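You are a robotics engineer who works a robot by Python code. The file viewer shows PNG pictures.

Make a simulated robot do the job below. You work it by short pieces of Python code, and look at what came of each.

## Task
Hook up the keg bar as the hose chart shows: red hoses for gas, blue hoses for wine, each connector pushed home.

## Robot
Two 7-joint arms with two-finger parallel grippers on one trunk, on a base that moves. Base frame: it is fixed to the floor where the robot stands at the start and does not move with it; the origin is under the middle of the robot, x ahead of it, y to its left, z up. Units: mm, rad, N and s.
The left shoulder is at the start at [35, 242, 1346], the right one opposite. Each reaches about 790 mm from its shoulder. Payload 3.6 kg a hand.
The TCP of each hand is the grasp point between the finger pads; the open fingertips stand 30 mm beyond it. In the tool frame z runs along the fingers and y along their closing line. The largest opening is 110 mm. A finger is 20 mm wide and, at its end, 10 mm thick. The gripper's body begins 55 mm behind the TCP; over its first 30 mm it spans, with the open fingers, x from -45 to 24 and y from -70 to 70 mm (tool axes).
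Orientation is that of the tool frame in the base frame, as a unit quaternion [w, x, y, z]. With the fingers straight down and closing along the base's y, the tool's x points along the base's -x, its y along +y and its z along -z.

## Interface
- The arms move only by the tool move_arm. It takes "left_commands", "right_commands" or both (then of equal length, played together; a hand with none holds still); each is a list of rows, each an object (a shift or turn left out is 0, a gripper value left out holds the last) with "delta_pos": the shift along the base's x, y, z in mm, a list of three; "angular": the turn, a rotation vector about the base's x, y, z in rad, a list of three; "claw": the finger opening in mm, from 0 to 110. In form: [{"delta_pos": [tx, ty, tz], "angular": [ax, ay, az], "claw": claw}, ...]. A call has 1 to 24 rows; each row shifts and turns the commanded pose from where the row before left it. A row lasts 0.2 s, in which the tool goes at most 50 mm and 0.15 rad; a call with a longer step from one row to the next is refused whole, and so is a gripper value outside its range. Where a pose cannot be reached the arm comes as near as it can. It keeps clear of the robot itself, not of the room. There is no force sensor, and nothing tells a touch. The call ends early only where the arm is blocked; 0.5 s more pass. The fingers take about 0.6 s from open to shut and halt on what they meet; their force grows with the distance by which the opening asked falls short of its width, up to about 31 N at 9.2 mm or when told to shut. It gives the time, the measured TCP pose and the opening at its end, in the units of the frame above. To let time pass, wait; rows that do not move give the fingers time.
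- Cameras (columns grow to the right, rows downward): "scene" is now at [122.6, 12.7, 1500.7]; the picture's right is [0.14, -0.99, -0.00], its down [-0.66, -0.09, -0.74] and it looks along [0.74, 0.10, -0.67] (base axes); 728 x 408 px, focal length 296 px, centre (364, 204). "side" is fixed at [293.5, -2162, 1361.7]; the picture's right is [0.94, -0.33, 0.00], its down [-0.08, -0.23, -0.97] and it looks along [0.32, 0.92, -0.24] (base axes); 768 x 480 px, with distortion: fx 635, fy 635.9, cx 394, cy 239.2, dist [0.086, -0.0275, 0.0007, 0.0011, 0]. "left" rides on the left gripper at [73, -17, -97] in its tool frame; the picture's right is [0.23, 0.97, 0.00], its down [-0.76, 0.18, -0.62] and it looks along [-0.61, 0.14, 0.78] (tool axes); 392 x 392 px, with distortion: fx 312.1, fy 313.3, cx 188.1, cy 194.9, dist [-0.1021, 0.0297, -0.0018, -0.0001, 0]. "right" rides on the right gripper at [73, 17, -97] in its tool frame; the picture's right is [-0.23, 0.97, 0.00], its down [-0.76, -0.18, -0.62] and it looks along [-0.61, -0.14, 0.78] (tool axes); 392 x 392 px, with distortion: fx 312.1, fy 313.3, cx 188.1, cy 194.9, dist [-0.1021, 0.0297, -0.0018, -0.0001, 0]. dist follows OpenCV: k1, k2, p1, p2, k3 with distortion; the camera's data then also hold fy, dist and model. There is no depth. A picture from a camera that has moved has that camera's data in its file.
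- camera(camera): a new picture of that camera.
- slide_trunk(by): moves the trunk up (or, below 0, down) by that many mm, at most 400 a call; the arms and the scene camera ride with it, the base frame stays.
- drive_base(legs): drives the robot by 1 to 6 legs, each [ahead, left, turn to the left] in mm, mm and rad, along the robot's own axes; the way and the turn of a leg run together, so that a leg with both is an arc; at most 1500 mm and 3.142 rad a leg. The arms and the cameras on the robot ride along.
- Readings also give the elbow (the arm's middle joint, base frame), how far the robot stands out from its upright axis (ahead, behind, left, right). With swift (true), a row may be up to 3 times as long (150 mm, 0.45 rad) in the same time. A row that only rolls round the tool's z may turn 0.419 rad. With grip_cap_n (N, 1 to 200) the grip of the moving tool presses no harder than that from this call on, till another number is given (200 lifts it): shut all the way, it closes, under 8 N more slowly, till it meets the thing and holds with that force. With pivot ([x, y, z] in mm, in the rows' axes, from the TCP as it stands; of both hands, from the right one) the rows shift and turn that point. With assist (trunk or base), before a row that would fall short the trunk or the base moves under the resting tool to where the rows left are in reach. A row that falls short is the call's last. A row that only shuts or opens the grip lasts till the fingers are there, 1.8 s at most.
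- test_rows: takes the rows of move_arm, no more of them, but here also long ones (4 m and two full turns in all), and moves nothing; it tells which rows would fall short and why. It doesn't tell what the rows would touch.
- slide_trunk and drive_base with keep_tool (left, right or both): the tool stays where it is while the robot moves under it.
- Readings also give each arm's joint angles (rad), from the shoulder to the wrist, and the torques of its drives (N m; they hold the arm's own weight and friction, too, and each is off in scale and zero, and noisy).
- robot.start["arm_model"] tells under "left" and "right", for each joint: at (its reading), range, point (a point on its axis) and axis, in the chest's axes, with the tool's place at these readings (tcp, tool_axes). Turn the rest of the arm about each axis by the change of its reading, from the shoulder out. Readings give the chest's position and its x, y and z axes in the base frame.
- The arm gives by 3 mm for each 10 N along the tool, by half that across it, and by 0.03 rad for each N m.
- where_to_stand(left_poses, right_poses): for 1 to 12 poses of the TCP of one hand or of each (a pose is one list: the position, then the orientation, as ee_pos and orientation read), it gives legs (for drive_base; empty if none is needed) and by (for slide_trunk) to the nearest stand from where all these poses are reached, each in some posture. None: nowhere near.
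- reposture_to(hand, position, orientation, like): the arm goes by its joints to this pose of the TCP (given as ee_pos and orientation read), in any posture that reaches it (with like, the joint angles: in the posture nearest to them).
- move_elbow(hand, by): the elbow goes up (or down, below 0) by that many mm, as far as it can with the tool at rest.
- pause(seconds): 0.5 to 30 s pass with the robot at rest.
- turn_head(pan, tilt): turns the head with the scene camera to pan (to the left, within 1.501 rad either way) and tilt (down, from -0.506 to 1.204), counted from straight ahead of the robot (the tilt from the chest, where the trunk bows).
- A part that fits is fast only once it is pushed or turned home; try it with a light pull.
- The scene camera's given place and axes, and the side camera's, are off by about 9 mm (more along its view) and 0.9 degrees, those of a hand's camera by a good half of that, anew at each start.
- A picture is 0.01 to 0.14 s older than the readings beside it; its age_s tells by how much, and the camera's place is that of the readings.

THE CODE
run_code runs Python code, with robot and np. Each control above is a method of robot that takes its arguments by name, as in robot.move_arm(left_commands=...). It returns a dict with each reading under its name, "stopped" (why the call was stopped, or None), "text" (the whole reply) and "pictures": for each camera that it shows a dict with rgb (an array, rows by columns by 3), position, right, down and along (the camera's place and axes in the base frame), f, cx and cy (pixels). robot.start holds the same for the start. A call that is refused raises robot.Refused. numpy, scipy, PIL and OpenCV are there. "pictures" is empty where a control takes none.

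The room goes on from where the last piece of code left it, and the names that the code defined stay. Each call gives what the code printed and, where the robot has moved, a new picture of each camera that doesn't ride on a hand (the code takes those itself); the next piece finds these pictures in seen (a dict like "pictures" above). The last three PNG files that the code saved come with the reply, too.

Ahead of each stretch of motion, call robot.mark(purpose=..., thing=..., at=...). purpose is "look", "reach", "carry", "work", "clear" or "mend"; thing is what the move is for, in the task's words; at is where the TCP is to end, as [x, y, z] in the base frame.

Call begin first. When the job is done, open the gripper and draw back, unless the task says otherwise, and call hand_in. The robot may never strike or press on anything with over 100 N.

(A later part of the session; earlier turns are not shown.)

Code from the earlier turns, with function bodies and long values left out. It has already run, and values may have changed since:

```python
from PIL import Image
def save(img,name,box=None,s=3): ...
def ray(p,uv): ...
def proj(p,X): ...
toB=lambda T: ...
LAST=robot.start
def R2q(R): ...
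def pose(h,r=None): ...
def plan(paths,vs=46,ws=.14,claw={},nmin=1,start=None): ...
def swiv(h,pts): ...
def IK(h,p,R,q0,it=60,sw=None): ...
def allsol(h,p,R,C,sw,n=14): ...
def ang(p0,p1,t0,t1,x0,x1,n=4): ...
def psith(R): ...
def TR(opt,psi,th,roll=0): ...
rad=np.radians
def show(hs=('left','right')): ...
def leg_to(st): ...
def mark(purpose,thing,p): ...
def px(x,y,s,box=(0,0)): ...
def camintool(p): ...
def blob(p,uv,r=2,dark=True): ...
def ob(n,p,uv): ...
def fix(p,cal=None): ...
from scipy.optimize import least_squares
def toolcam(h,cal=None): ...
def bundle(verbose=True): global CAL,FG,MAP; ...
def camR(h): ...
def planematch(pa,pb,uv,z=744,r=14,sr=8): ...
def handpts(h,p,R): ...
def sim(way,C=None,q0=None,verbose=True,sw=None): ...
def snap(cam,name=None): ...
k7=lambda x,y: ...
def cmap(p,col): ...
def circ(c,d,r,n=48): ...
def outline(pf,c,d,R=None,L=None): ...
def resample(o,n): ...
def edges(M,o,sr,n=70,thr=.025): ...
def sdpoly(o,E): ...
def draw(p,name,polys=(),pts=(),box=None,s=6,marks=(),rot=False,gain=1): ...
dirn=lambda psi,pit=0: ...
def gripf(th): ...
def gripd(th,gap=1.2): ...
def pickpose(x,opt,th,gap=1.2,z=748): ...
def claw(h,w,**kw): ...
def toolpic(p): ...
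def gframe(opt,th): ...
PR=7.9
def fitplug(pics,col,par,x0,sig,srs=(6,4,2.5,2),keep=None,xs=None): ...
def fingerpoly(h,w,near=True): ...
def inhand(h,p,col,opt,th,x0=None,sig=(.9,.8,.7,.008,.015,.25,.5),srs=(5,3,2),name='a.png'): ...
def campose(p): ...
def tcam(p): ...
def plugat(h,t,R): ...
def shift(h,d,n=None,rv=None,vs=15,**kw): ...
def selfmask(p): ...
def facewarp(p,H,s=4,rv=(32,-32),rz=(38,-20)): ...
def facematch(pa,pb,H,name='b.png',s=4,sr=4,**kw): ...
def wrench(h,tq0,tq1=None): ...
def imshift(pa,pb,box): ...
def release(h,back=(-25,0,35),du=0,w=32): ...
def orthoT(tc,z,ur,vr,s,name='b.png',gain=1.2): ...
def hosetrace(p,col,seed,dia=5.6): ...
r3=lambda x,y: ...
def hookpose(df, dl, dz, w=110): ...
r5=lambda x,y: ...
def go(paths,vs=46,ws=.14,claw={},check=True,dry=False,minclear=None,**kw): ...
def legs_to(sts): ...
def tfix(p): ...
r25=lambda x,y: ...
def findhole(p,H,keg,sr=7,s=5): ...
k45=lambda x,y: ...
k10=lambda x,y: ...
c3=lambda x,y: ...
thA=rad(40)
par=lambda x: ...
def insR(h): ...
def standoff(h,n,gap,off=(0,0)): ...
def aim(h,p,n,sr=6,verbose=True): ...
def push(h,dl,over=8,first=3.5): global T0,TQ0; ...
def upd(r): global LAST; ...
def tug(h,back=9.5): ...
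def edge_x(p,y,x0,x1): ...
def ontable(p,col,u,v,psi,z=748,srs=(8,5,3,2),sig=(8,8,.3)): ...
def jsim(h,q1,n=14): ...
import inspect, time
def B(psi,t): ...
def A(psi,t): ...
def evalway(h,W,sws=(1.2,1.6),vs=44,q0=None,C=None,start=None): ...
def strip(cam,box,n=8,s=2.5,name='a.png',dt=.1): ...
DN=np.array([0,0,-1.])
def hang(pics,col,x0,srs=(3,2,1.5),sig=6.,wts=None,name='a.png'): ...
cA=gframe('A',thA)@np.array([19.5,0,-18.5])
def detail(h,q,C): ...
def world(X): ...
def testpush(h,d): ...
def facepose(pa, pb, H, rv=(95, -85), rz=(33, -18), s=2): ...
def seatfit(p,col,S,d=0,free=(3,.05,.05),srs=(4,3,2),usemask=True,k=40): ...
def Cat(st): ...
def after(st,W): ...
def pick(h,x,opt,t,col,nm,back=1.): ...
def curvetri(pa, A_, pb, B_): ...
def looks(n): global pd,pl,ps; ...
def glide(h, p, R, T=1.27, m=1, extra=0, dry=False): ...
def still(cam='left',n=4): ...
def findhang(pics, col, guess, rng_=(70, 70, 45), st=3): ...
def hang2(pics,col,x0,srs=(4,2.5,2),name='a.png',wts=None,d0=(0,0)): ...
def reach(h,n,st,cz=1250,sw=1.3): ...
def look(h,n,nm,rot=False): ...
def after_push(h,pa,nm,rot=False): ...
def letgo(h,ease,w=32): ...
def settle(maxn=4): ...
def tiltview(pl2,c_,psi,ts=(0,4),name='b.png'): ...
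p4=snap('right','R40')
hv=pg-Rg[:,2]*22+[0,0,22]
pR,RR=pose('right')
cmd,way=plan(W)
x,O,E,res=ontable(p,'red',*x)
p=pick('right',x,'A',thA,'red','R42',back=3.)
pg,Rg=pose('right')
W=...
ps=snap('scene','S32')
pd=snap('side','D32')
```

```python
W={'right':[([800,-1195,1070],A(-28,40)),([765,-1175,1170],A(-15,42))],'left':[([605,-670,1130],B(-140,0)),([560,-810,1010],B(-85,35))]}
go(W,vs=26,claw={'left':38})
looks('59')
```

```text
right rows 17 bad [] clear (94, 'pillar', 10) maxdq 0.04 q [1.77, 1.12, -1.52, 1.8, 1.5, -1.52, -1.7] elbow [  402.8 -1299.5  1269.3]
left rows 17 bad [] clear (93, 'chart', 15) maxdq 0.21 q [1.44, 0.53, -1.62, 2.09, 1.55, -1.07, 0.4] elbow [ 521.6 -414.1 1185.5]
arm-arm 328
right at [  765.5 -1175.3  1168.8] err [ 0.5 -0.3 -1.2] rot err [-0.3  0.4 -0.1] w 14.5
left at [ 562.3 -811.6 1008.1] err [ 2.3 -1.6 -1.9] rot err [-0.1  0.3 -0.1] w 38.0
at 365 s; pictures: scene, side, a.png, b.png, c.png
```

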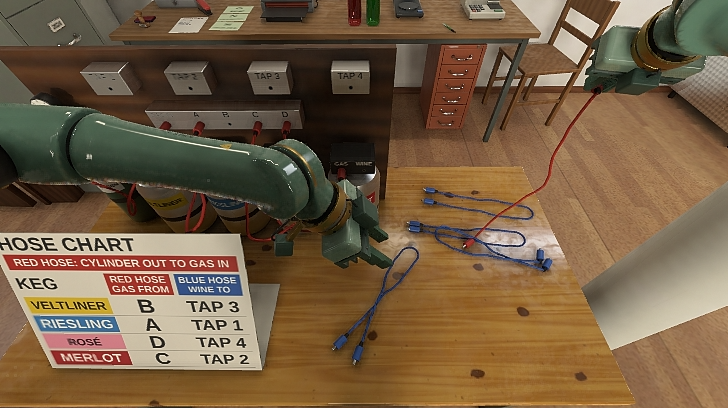

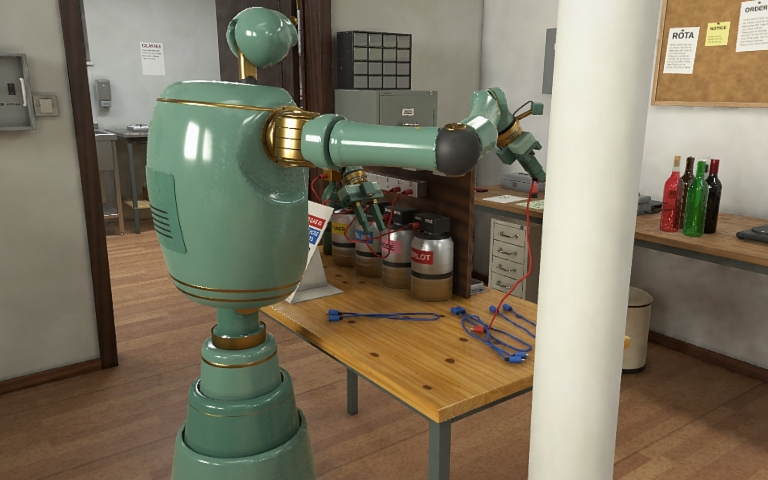

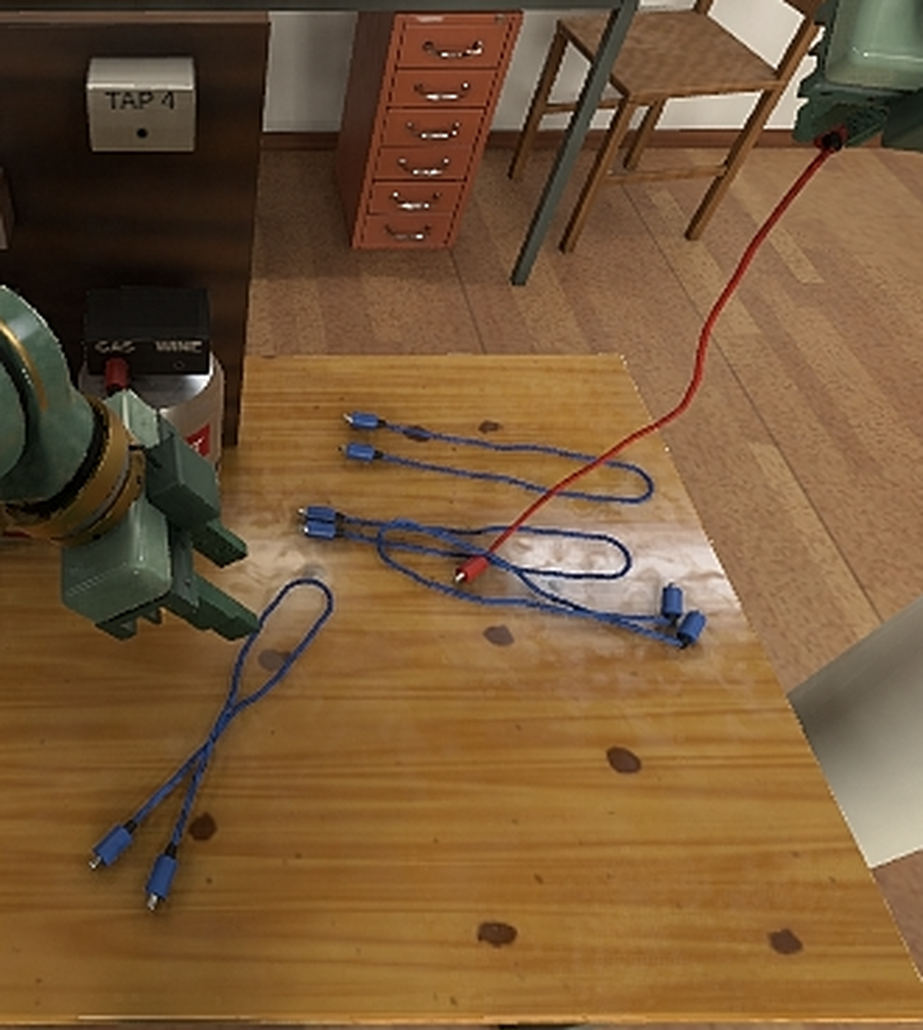

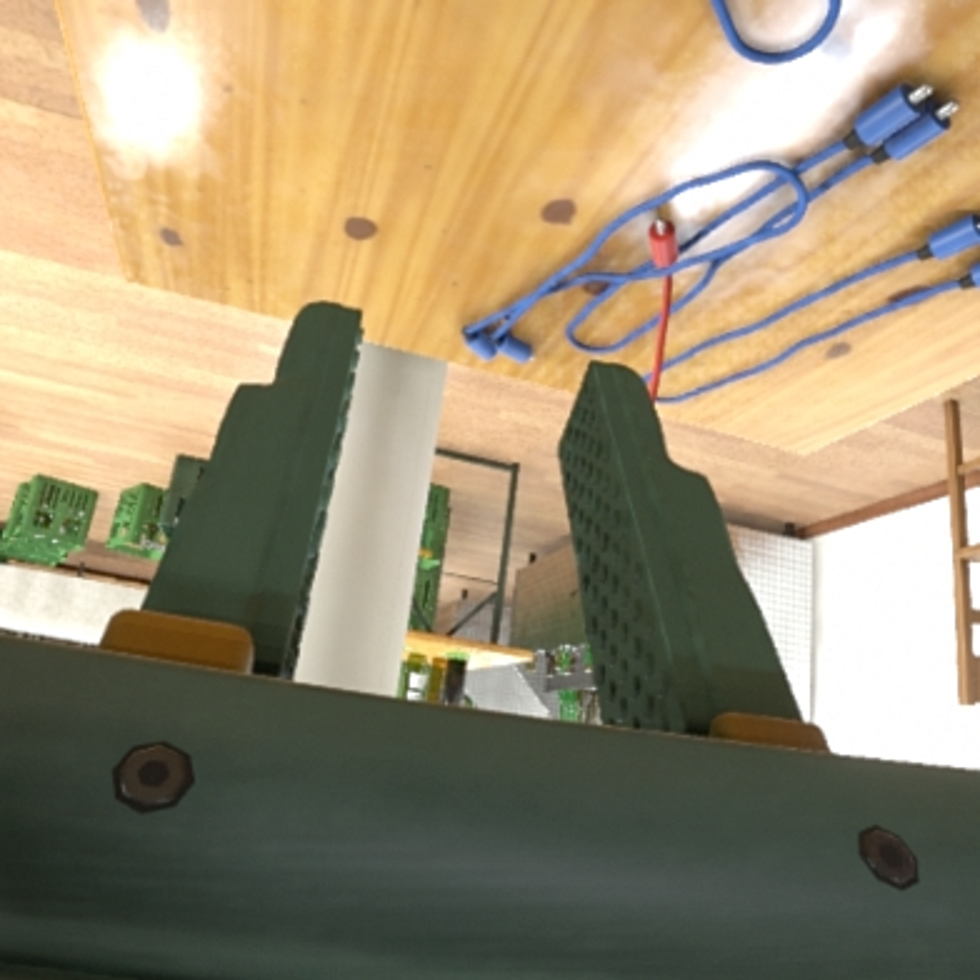

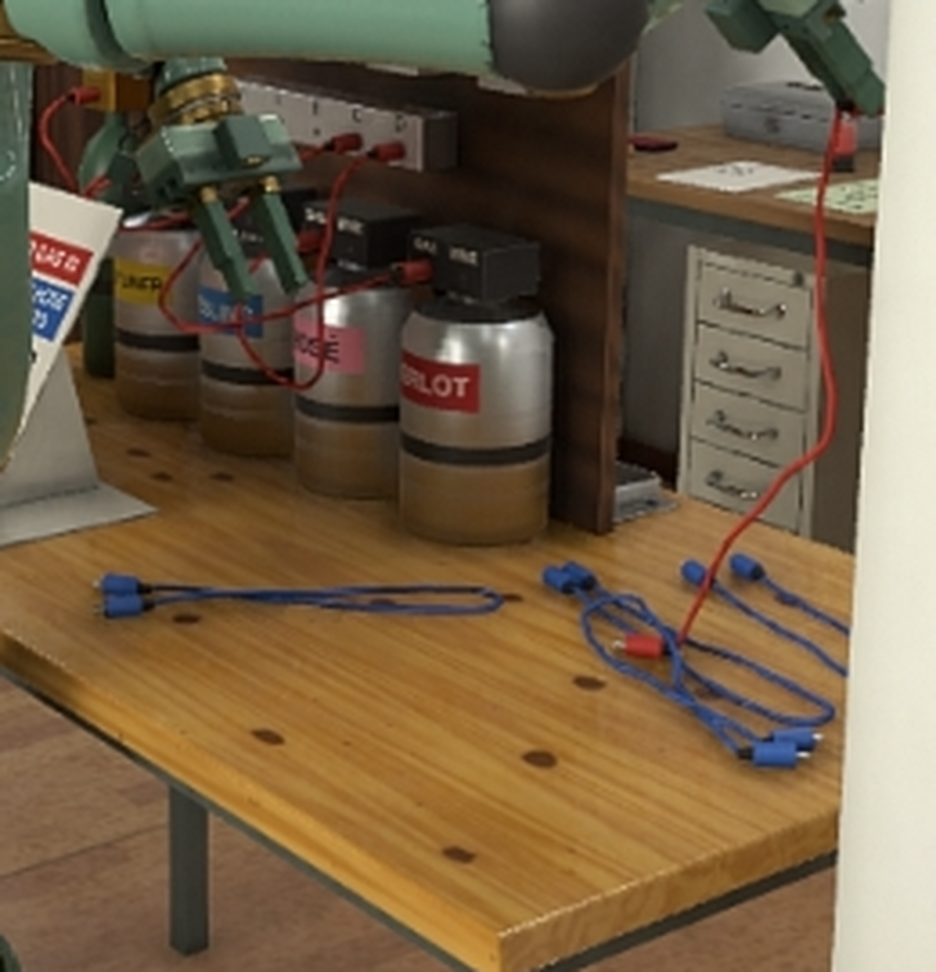

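```python
go({'right':[([735,-1115,1225],A(-8,44)),([705,-1070,1275],A(0,46))]},vs=18)
looks('60')
```

```text
right rows 10 bad [] clear (98, 'pillar', 0) maxdq 0.04 q [1.86, 1.06, -1.27, 2.05, 1.77, -1.8, -1.62] elbow [  414.8 -1289.   1295.7]
arm-arm 293
right at [  705.5 -1071.7  1275.8] err [ 0.5 -1.7  0.8] rot err [0.1 0.1 0.5] w 14.5
at 369 s; pictures: scene, side, a.png, b.png, c.png
```

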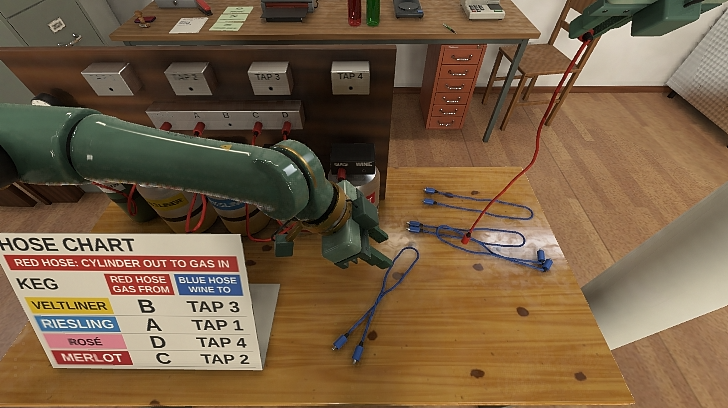

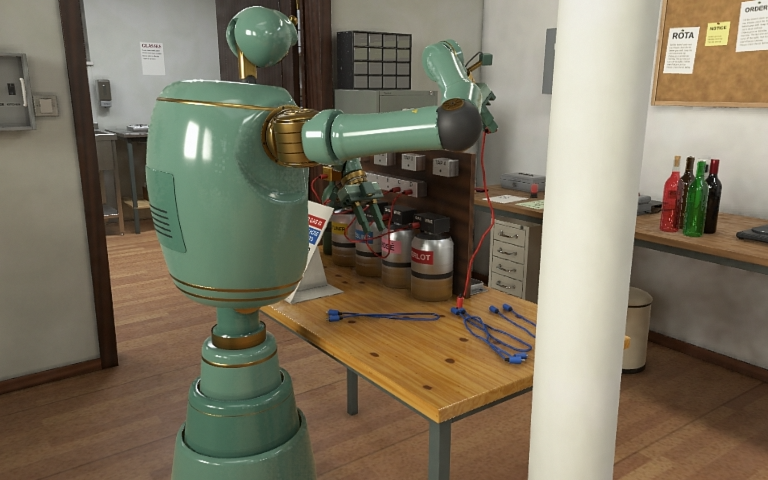

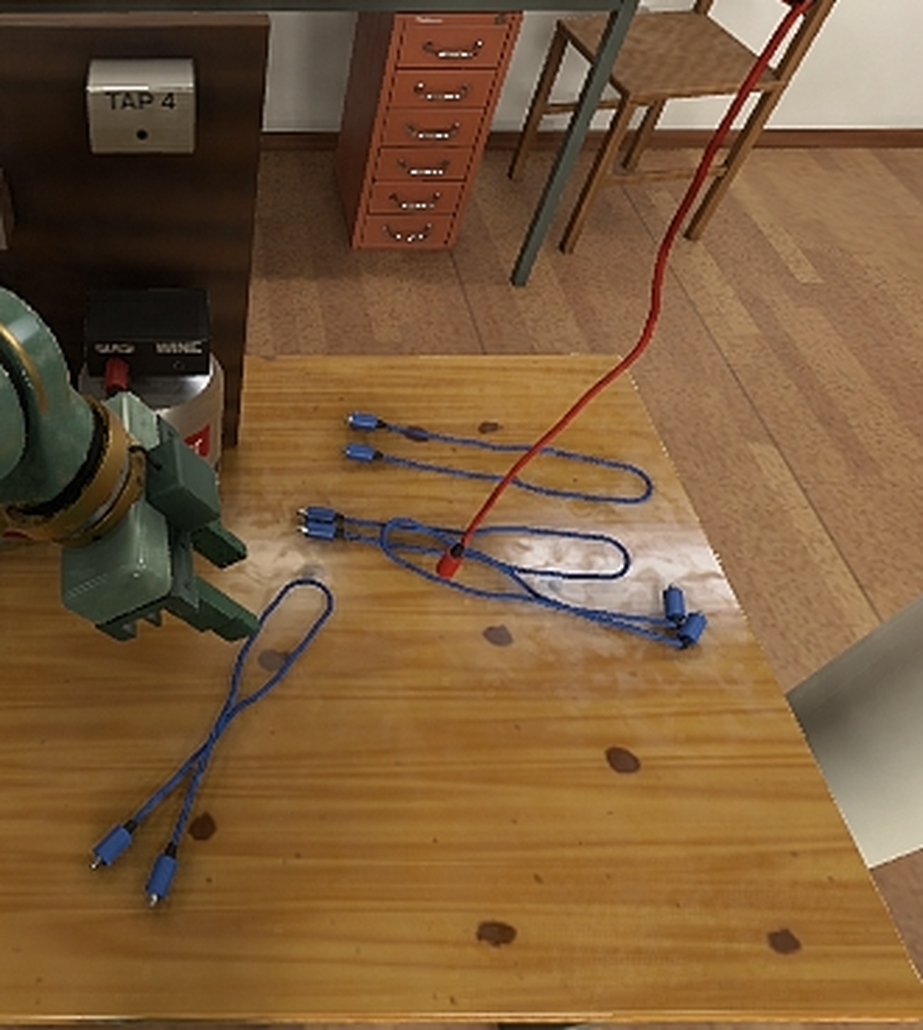

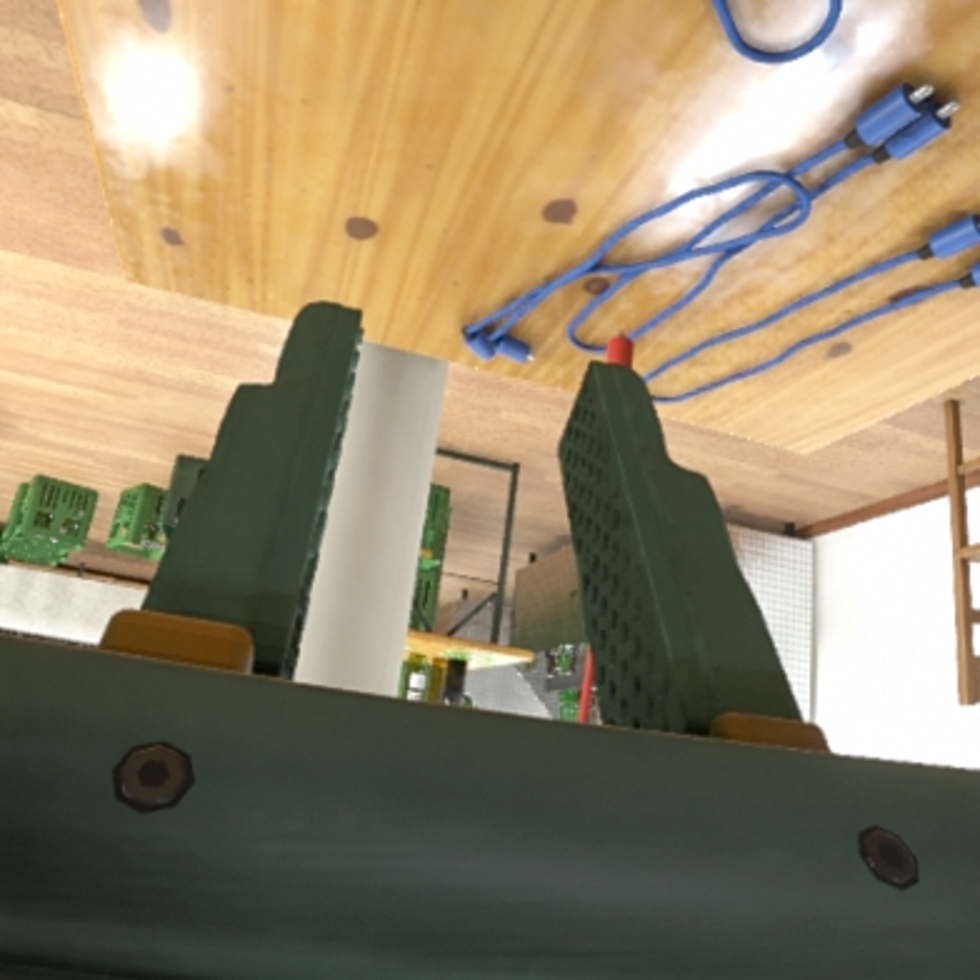

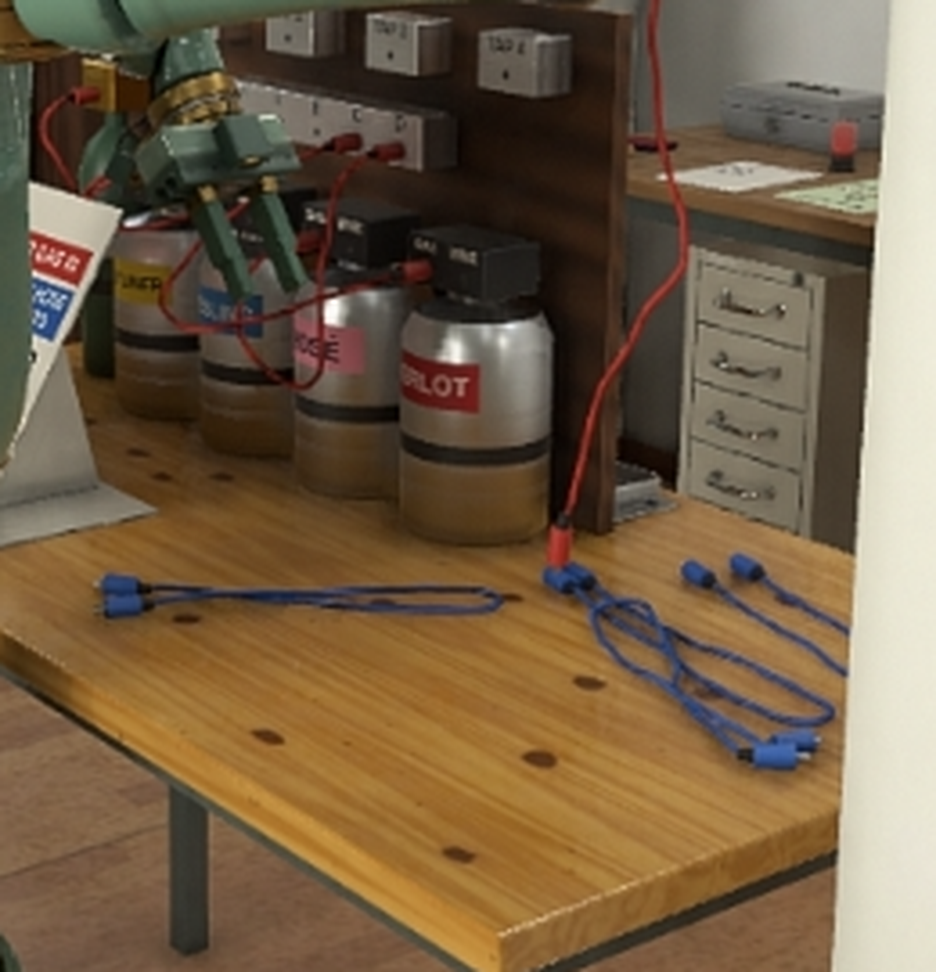

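```python
glide('right',[645,-995,1318],A(0,44))
settle()
ps=snap('scene','S33');pd=snap('side','D33');pl=snap('left','L61')
X=findhang([pl,pd,ps],'red',pose('right')[0]+[-30,0,-452]);pc=hang([pl,pd,ps],'red',X)
```

```text
right rows 13 bad [] clear (104, 'pillar', 0) maxdq 0.08 q [1.86, 0.83, -1.04, 2.14, 2.15, -2.33, -1.11] elbow [  464.3 -1242.7  1312.9]
arm-arm 246
right at [ 644.9 -993.4 1318.5]
moving px 37518
moving px 897
moving px 3237
moving px 234
voxel [ 626.  -952.5  860.4] 0.963632522185157
hanging plug [ 626.4 -947.2  863.6] res 0.45 [58, 67, 13]
at 450 s; pictures: scene, side, a.png
```

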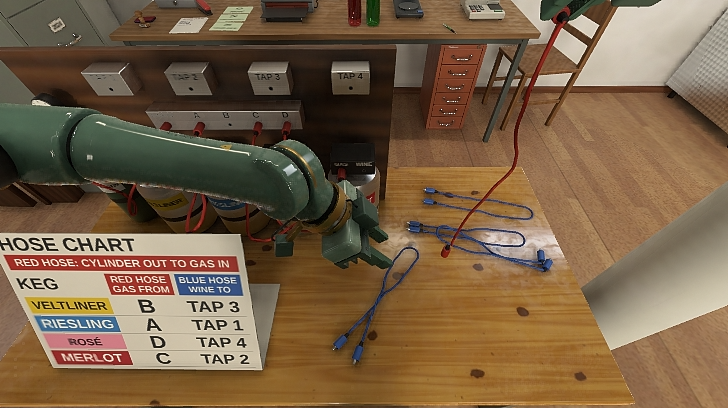

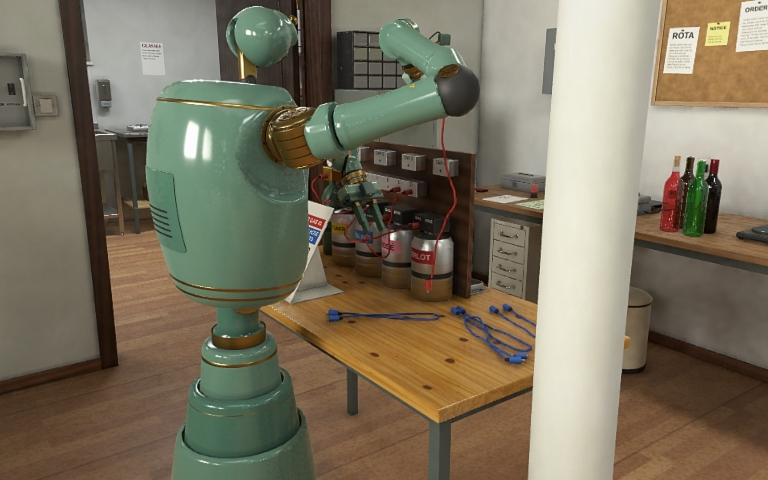

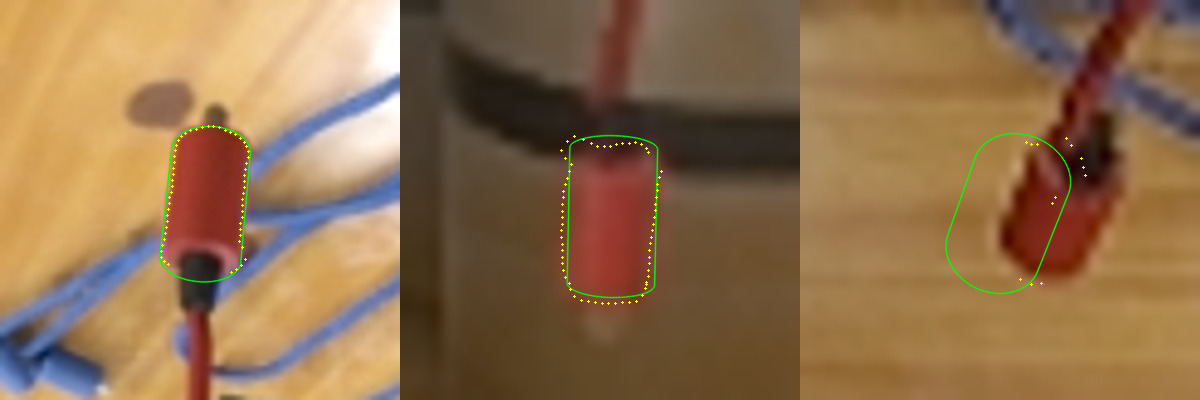

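```python
strip('left',(130,50,290,190),s=2.3)
strip('scene',(420,225,490,285),s=5,name='b.png')
```

```text
at 453 s; pictures: a.png, b.png
```

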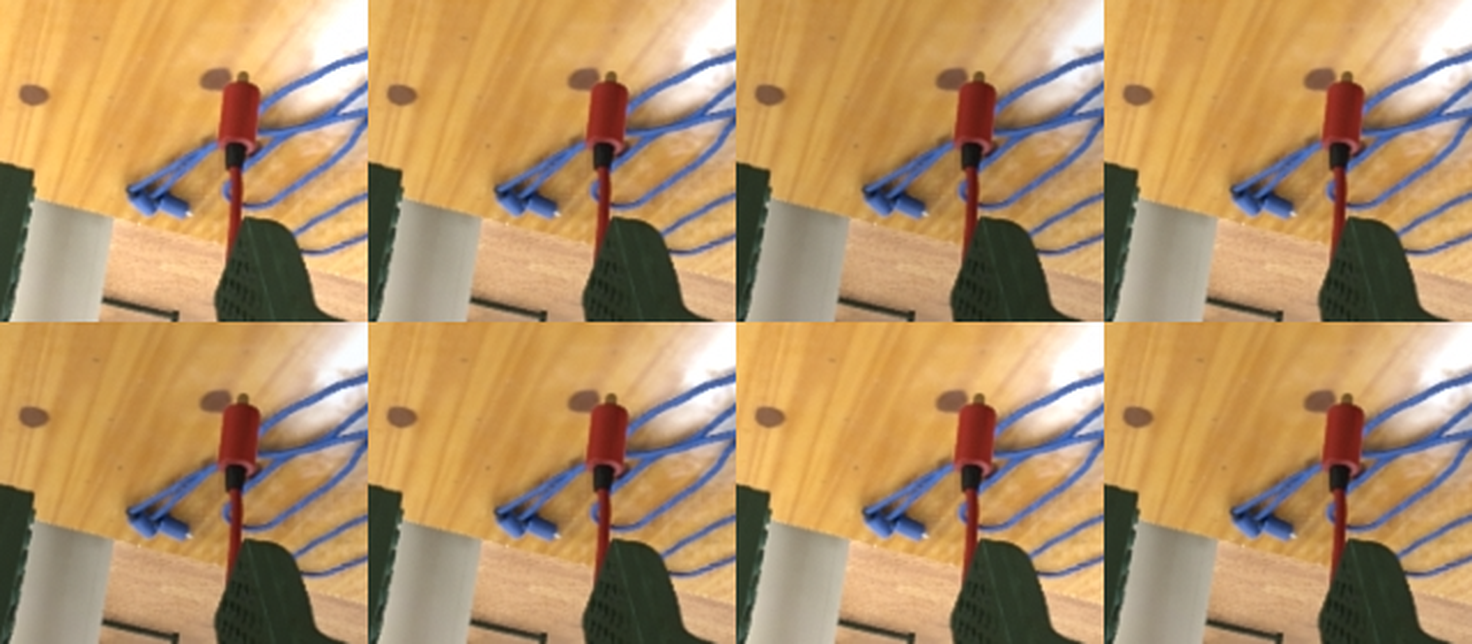

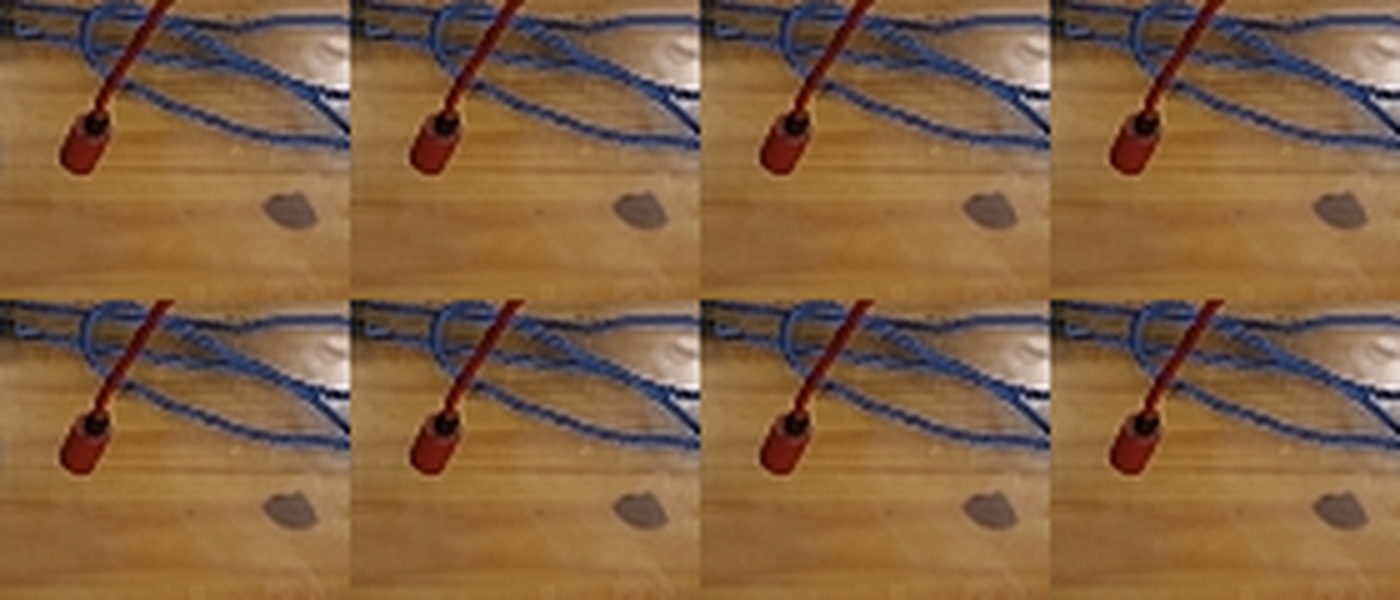

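```python
def still(cam='left',n=4,col='red'):
    I=[cmap(robot.camera(camera=cam)['pictures'][cam],col) for i in range(n) if not time.sleep(.15)]
    return int(max((np.abs(a_-I[0])>.12).sum() for a_ in I[1:]))
print(still())
ps=snap('scene','S33');pd=snap('side','D33');pl=snap('left','L61')
X=findhang([pl,pd,ps],'red',pose('right')[0]+[-30,30,-452]);pc=hang([pl,pd,ps],'red',X,name='c.png')
psiH=-72;Rh=B(psiH,50);tg=pc-Rh@cA;W={'left':[(tg-Rh[:,2]*45,Rh),(tg,Rh)]};cmd,way=plan(W,vs=40)
for s in(.9,1.4): sim(way,sw={'left':s})
```

```text
0
voxel [ 626.  -943.5  854.4] 0.9988186687257127
hanging plug [ 626.2 -944.8  861.9] res 0.25 [59, 69, 65]
left rows 6 bad [] clear (36, 'chart', 6) maxdq 0.86 q [0.78, 0.15, -1.25, 1.49, 1.0, -0.85, 0.11] elbow [ 448.8 -528.9 1016.9]
arm-arm 244
left rows 6 bad [] clear (26, 'chart', 6) maxdq 0.36 q [1.1, 0.18, -1.68, 1.49, 0.91, -0.56, 0.47] elbow [ 506.8 -519.7 1084.9]
arm-arm 244
at 453 s; pictures: c.png
```

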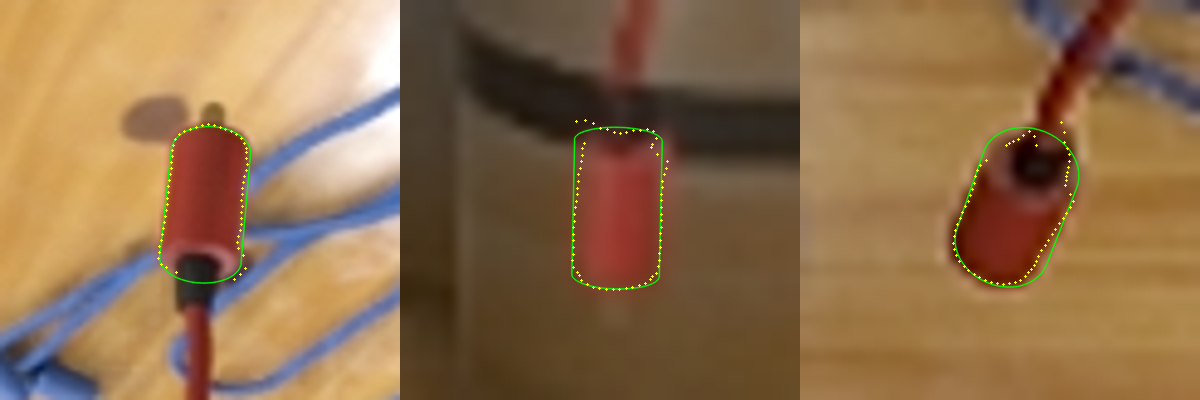

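```python
psiH=-63;Rh=B(psiH,50);tg=pc-Rh@cA
mark('reach','red hose (Veltliner GAS to manifold B), second connector',tg)
go({'left':[(tg-Rh[:,2]*45,Rh)]},vs=40);show(('left',))
print('moving',still());pl2=snap('left','L62');pd=snap('side');ps=snap('scene')
pc2=hang([pl2,pd,ps],'red',pc);tiltview(pl2,pc2,psiH,(0,-4))
```

```text
left rows 5 bad [] clear (60, 'chart', 5) maxdq 0.27 q [1.38, 0.22, -1.99, 1.76, 0.46, -0.67, 1.37] elbow [ 538.3 -505.4 1154.3]
arm-arm 244
left at [ 600.8 -897.4  909.3] err [-1.4  0.2 -1. ] rot err [-0.1  0.3  0.3] w 38.0
t 454.0 stand [189.993, -790.729, -0.001] chest [ 226.3 -788.8 1249. ]
left [ 600.8 -897.4  909.3] yaw of y 117.3 tilt -49.9 w 38.0 q [1.1, 0.3, -1.66, 1.78, 0.67, -0.82, 0.94] sw 1.36 elbow [ 505.2 -485.5 1080.2] (39, 'gusset')
moving 3486
hanging plug [ 625.9 -944.9  861.3] res 0.18 [23, 0, 0]
at 456 s; pictures: scene, side, a.png, b.png
```

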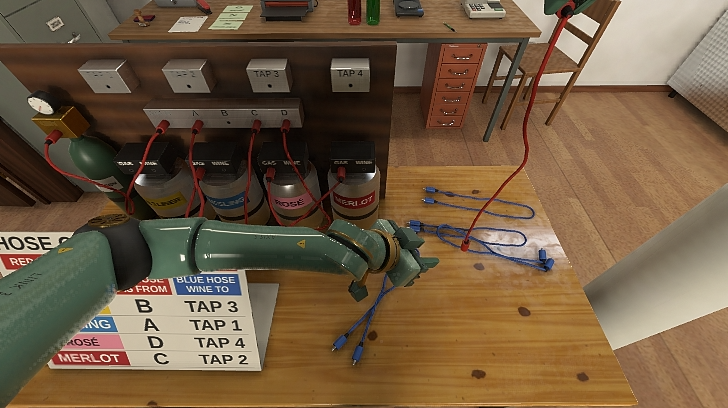

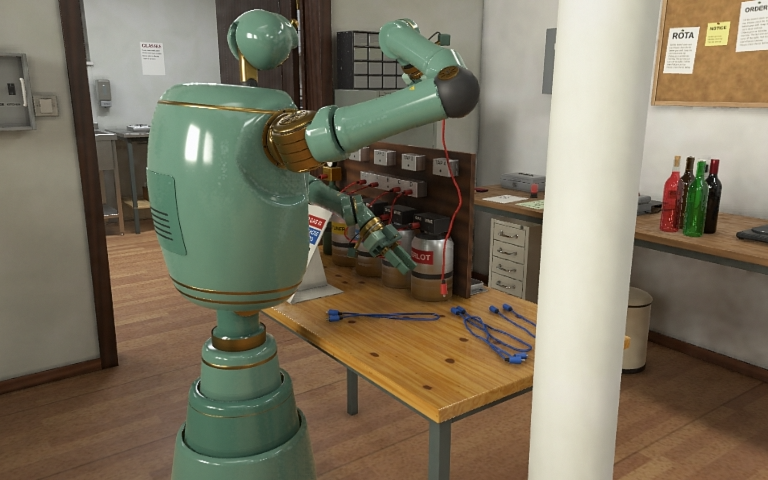

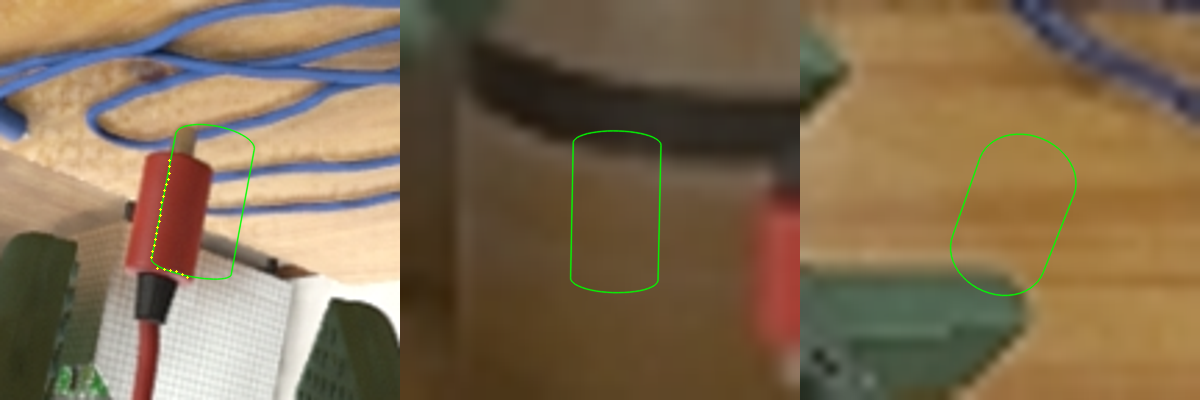

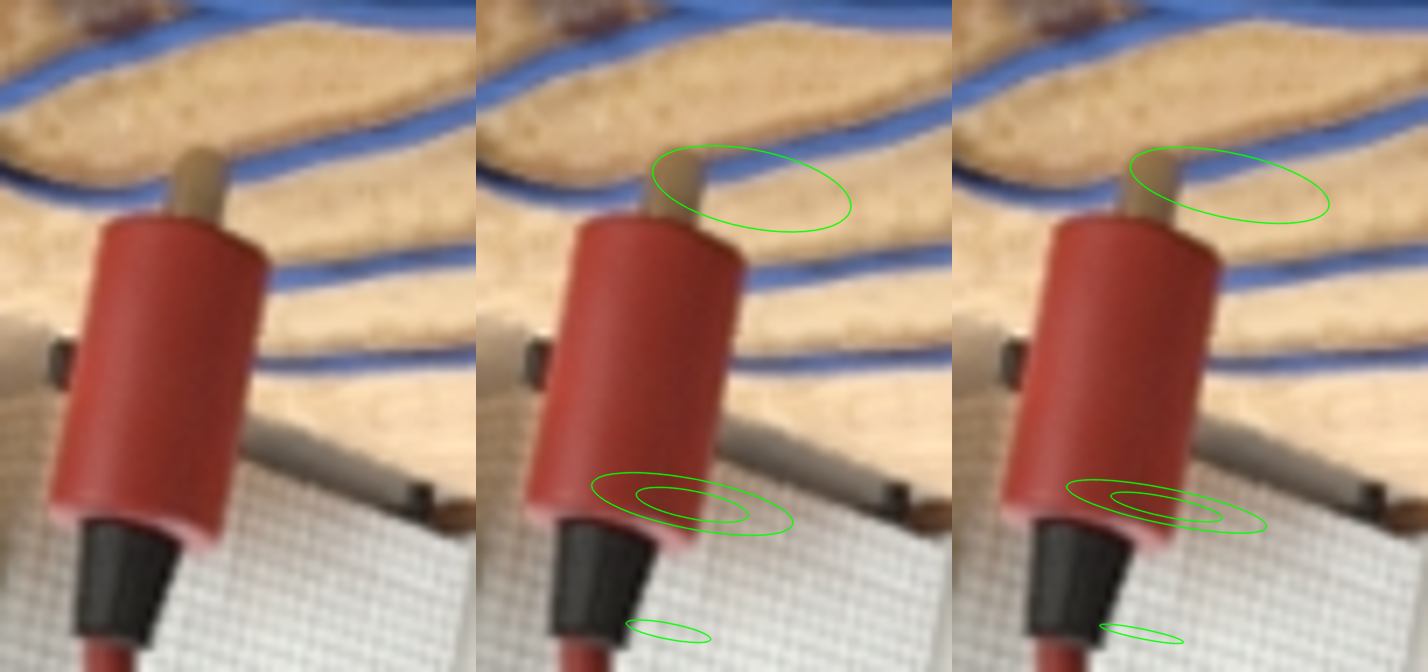

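```python
def swing(col='red',n=12,row=279,xr=(405,475)):
    out=[];upd(robot.pause(seconds=.5));t0=time.time()
    for i in range(n):
        p=robot.camera(camera='side')['pictures']['side'];M=cmap(p,col)[row-1:row+2,xr[0]:xr[1]].mean(0);out.append((round(time.time()-t0,2),int(M.argmax())+xr[0]))
        if time.time()-t0>2.7: break
    return out
print(swing(n=30,row=284))
upd(robot.pause(seconds=30));print(swing(n=30,row=284))
upd(robot.pause(seconds=30));print(swing(n=30,row=284))
```

```text
[(2.22, 442), (4.51, 444)]
[(1.81, 422), (3.21, 424)]
[(2.04, 438), (3.5, 445)]
at 522 s; pictures: scene, side
```

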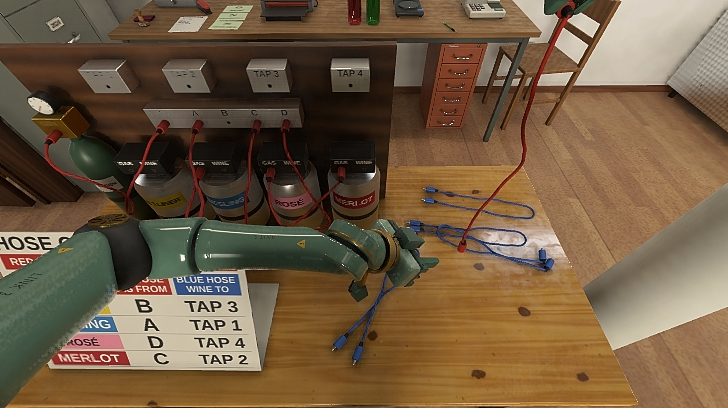

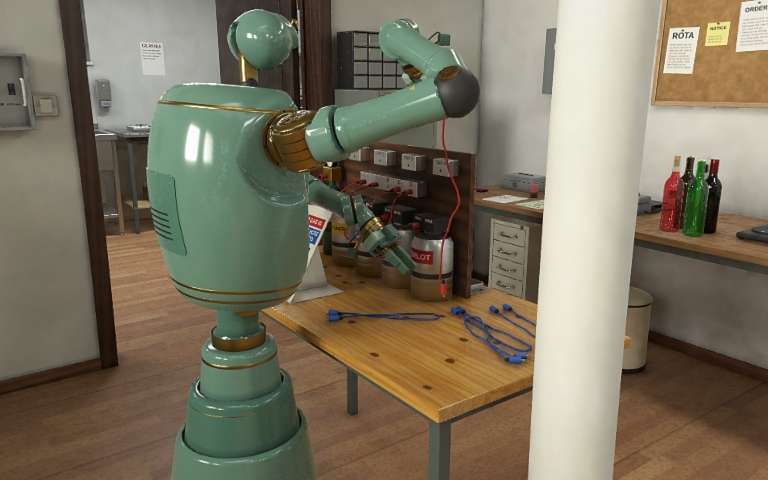

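```python
def swing(col='red',n=10,row=284,xr=(405,475)):
    out=[];upd(robot.pause(seconds=.5))
    for i in range(n):
        r=robot.camera(camera='side');p=r['pictures']['side'];M=cmap(p,col)[row-1:row+2,xr[0]:xr[1]].mean(0);out.append(int(M.argmax())+xr[0])
    print({k:v for k,v in r.items() if k!='pictures'},{k:v for k,v in p.items() if k in('age_s','time')})
    return out
print(swing(n=14))
upd(robot.pause(seconds=.5));strip('left',(110,30,290,190),s=2,dt=.02)
```

```text
{'stopped': None, 'text': 'taken', 'taken': ''} {'age_s': 0.104}
[445, 441, 434, 424, 422, 430, 438, 445, 441, 431, 425, 422, 430, 440]
at 531 s; pictures: scene, side, a.png
```

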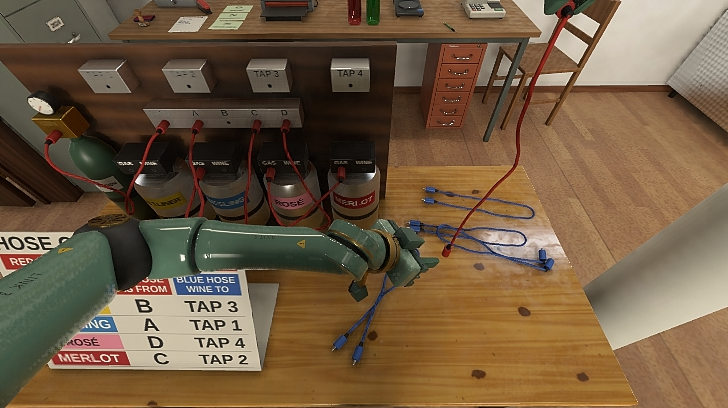

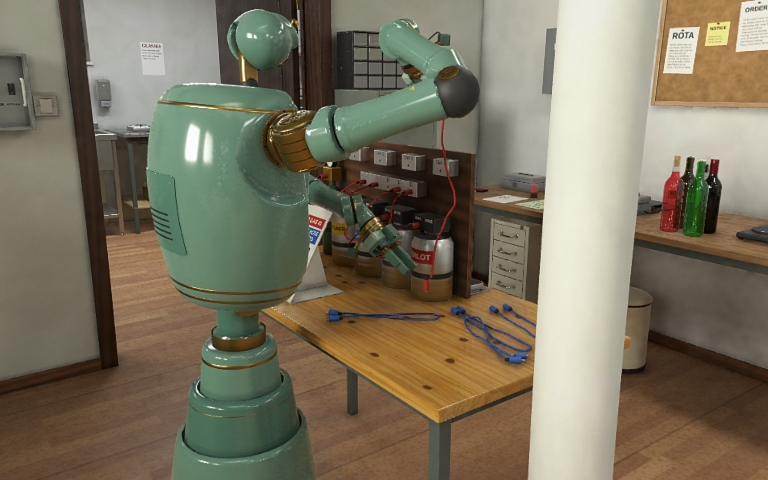

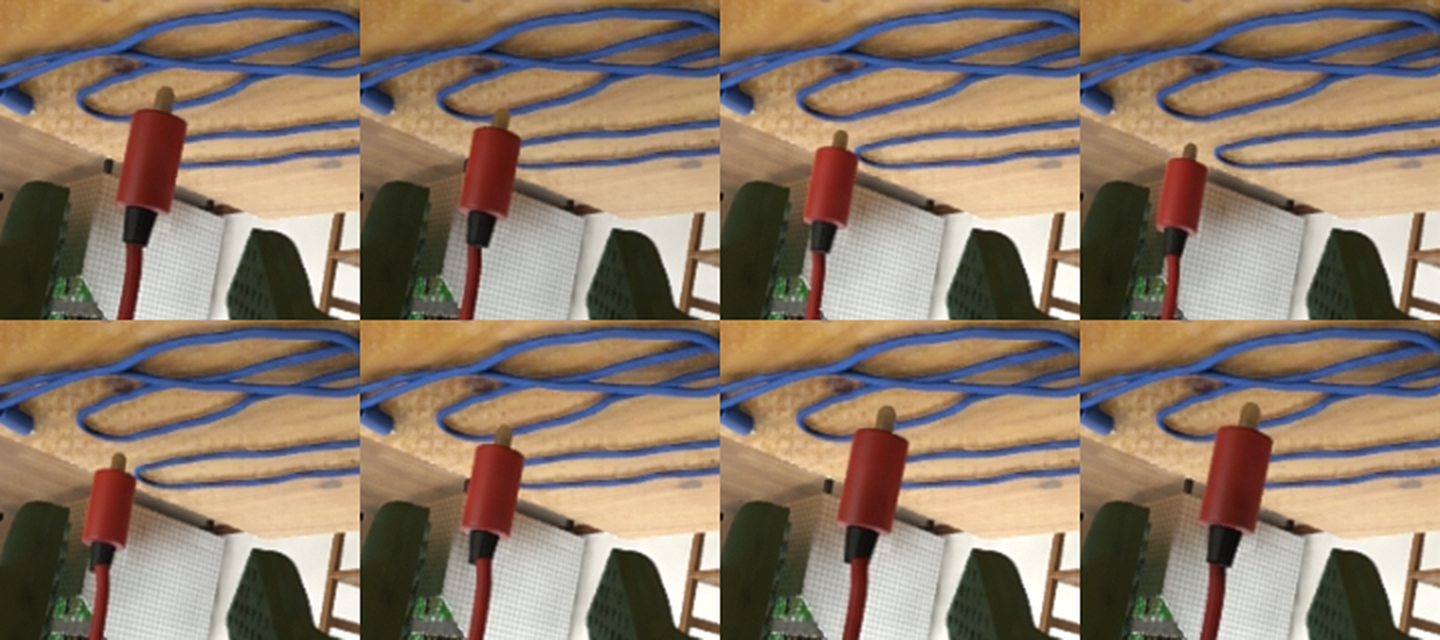

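```python
from scipy import ndimage as ndi
def blobplug(p,col,guess):
    # plug body = the thick part of the colour blob; depth from its size
    tc=tcam(p);M=(cmap(p,col)>(.03 if col=='red' else .1))&(selfmask(p)>0);D=ndi.distance_transform_edt(M);c=proj(tc,guess);yy,xx=np.mgrid[:392,:392];D=D*(np.hypot(xx-c[0],yy-c[1])<70)
    core=D>.8*D.max();lab,n=ndi.label(core);k=lab[np.unravel_index(D.argmax(),D.shape)];y,x=ndi.center_of_mass(lab==k);o,v=ray(tc,(x,y));X=o+v*(PR-.2)*312/(D.max()+.3)
    for sr in(4,2.5,2):
        E=edges(cmap(p,col),outline(tc,X,DN),sr);X0=X.copy();w=1
        for it in range(2):
            X=least_squares(lambda y_:np.r_[w*sdpoly(outline(tc,y_,DN,7.65,25.2),E),(y_-X0)/20],X,max_nfev=10).x;w=1/np.sqrt(1+(sdpoly(outline(tc,X,DN,7.65,25.2),E)/.6)**2)
    return X
def track(col,guess,n=10):
    S=[]
    for i in range(n):
        t=upd(robot.pause(seconds=.5))['time'];p=snap('left');S.append((t,p))
    T=np.array([t-p['age_s'] for t,p in S]);X=np.array([blobplug(p,col,guess) for t,p in S]);print(np.diff([t for t,p in S]))
    best=None
    for per in np.arange(1.1,1.65,.002):
        w=2*np.pi/per;M=np.stack([np.ones(n),np.cos(w*(T-T[-1])),np.sin(w*(T-T[-1]))],1);c,*_=np.linalg.lstsq(M,X,rcond=None);e=np.sqrt(((M@c-X)[:,:2]**2).sum(1).mean())
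        if best is None or e<best[0]: best=(e,per,c)
    e,per,c=best;print('rms %.1f period %.3f'%(e,per),'centre',c[0],'cos',c[1],'sin',c[2]);return dict(per=per,c=c,t0=T[-1],T=T,X=X)
SW=track('red',[628,-975,858],12);print(np.c_[SW['T'],SW['X']])
```

```text
[0.8 0.8 0.8 0.8 0.9 0.8 0.8 0.6 0.8 0.9 0.8]
rms 1.4 period 1.288 centre [ 639.1 -983.3  856.8] cos [-9.  26.9  2. ] sin [-7.  20.9  1.1]
[[  534.4   628.5  -951.9   859.4]
 [  535.2   641.6  -991.5   855.6]
 [  536.    642.7  -994.8   855.5]
 [  536.8   629.1  -953.4   859.2]
 [  537.6   650.4 -1017.2   855.5]
 [  538.5   640.6  -987.4   855.4]
 [  539.3   631.   -959.    858.2]
 [  540.1   651.1 -1019.2   855.2]
 [  540.7   627.5  -949.    859.8]
 [  541.5   648.7 -1011.6   855.1]
 [  542.4   641.4  -990.5   855.6]
 [  543.2   630.1  -956.4   858.6]]
at 544 s; pictures: scene, side
```

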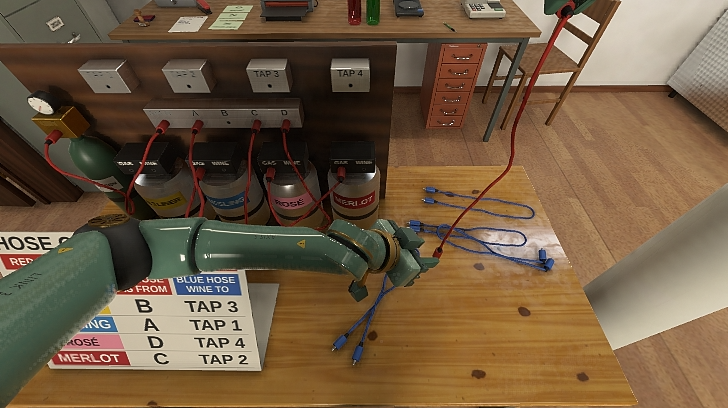

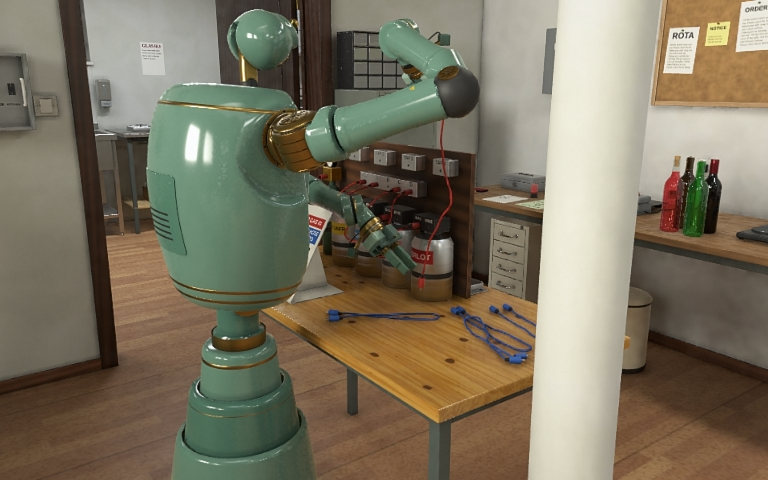

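```python
def damp(SW,h='right',sign=1,gain=1.25,lag=.46):
    c=SW['c'];w=2*np.pi/SW['per'];Mx=np.stack([c[1,:2],c[2,:2]],1);U,S_,Vt=np.linalg.svd(Mx);e=U[:,0]*np.sign(U[1,0])*sign;a_,b_=e@Mx;amp=np.hypot(a_,b_);Ts=SW['t0']+np.arctan2(b_,a_)/w
    d=np.r_[e*amp*gain,0];rows=[{'delta_pos':toB(d/2).round(3).tolist()}]*2;print('amp',S_,'shift',d)
    x=.5
    for i in range(12):
        t=robot.pause(seconds=float(x))['time'];err=(t+lag-Ts+SW['per']/2)%SW['per']-SW['per']/2
        if abs(err)<.04: break
        k=np.arange(.6,4.5,.1);er=np.abs((t+k+lag-Ts+SW['per']/2)%SW['per']-SW['per']/2);x=round(k[np.argmax(er<.03)]-.1,2)
    else: print('no match');return
    upd(robot.move_arm(**{h+'_commands':rows}));print('tries',i+1,'phase err %.3f'%err,'t',t,LAST['time']);return d
mark('work','red hose, stop its swing',pose('right')[0]+[-14,43,0])
d=damp(SW)
upd(robot.pause(seconds=2));SW2=track('red',SW['c'][0]+d,8)
```

```text
amp [35.9  0. ] shift [-14.3  42.6   0. ]
tries 2 phase err -0.007 t 545.4 546.4
[0.5 0.5 0.6 0.5 0.5 0.5 0.5]
rms 0.1 period 1.100 centre [ 624.7 -941.8  855.7] cos [ 0. -0. -0.] sin [ 0.  -0.1 -0.1]
at 553 s; pictures: scene, side
```

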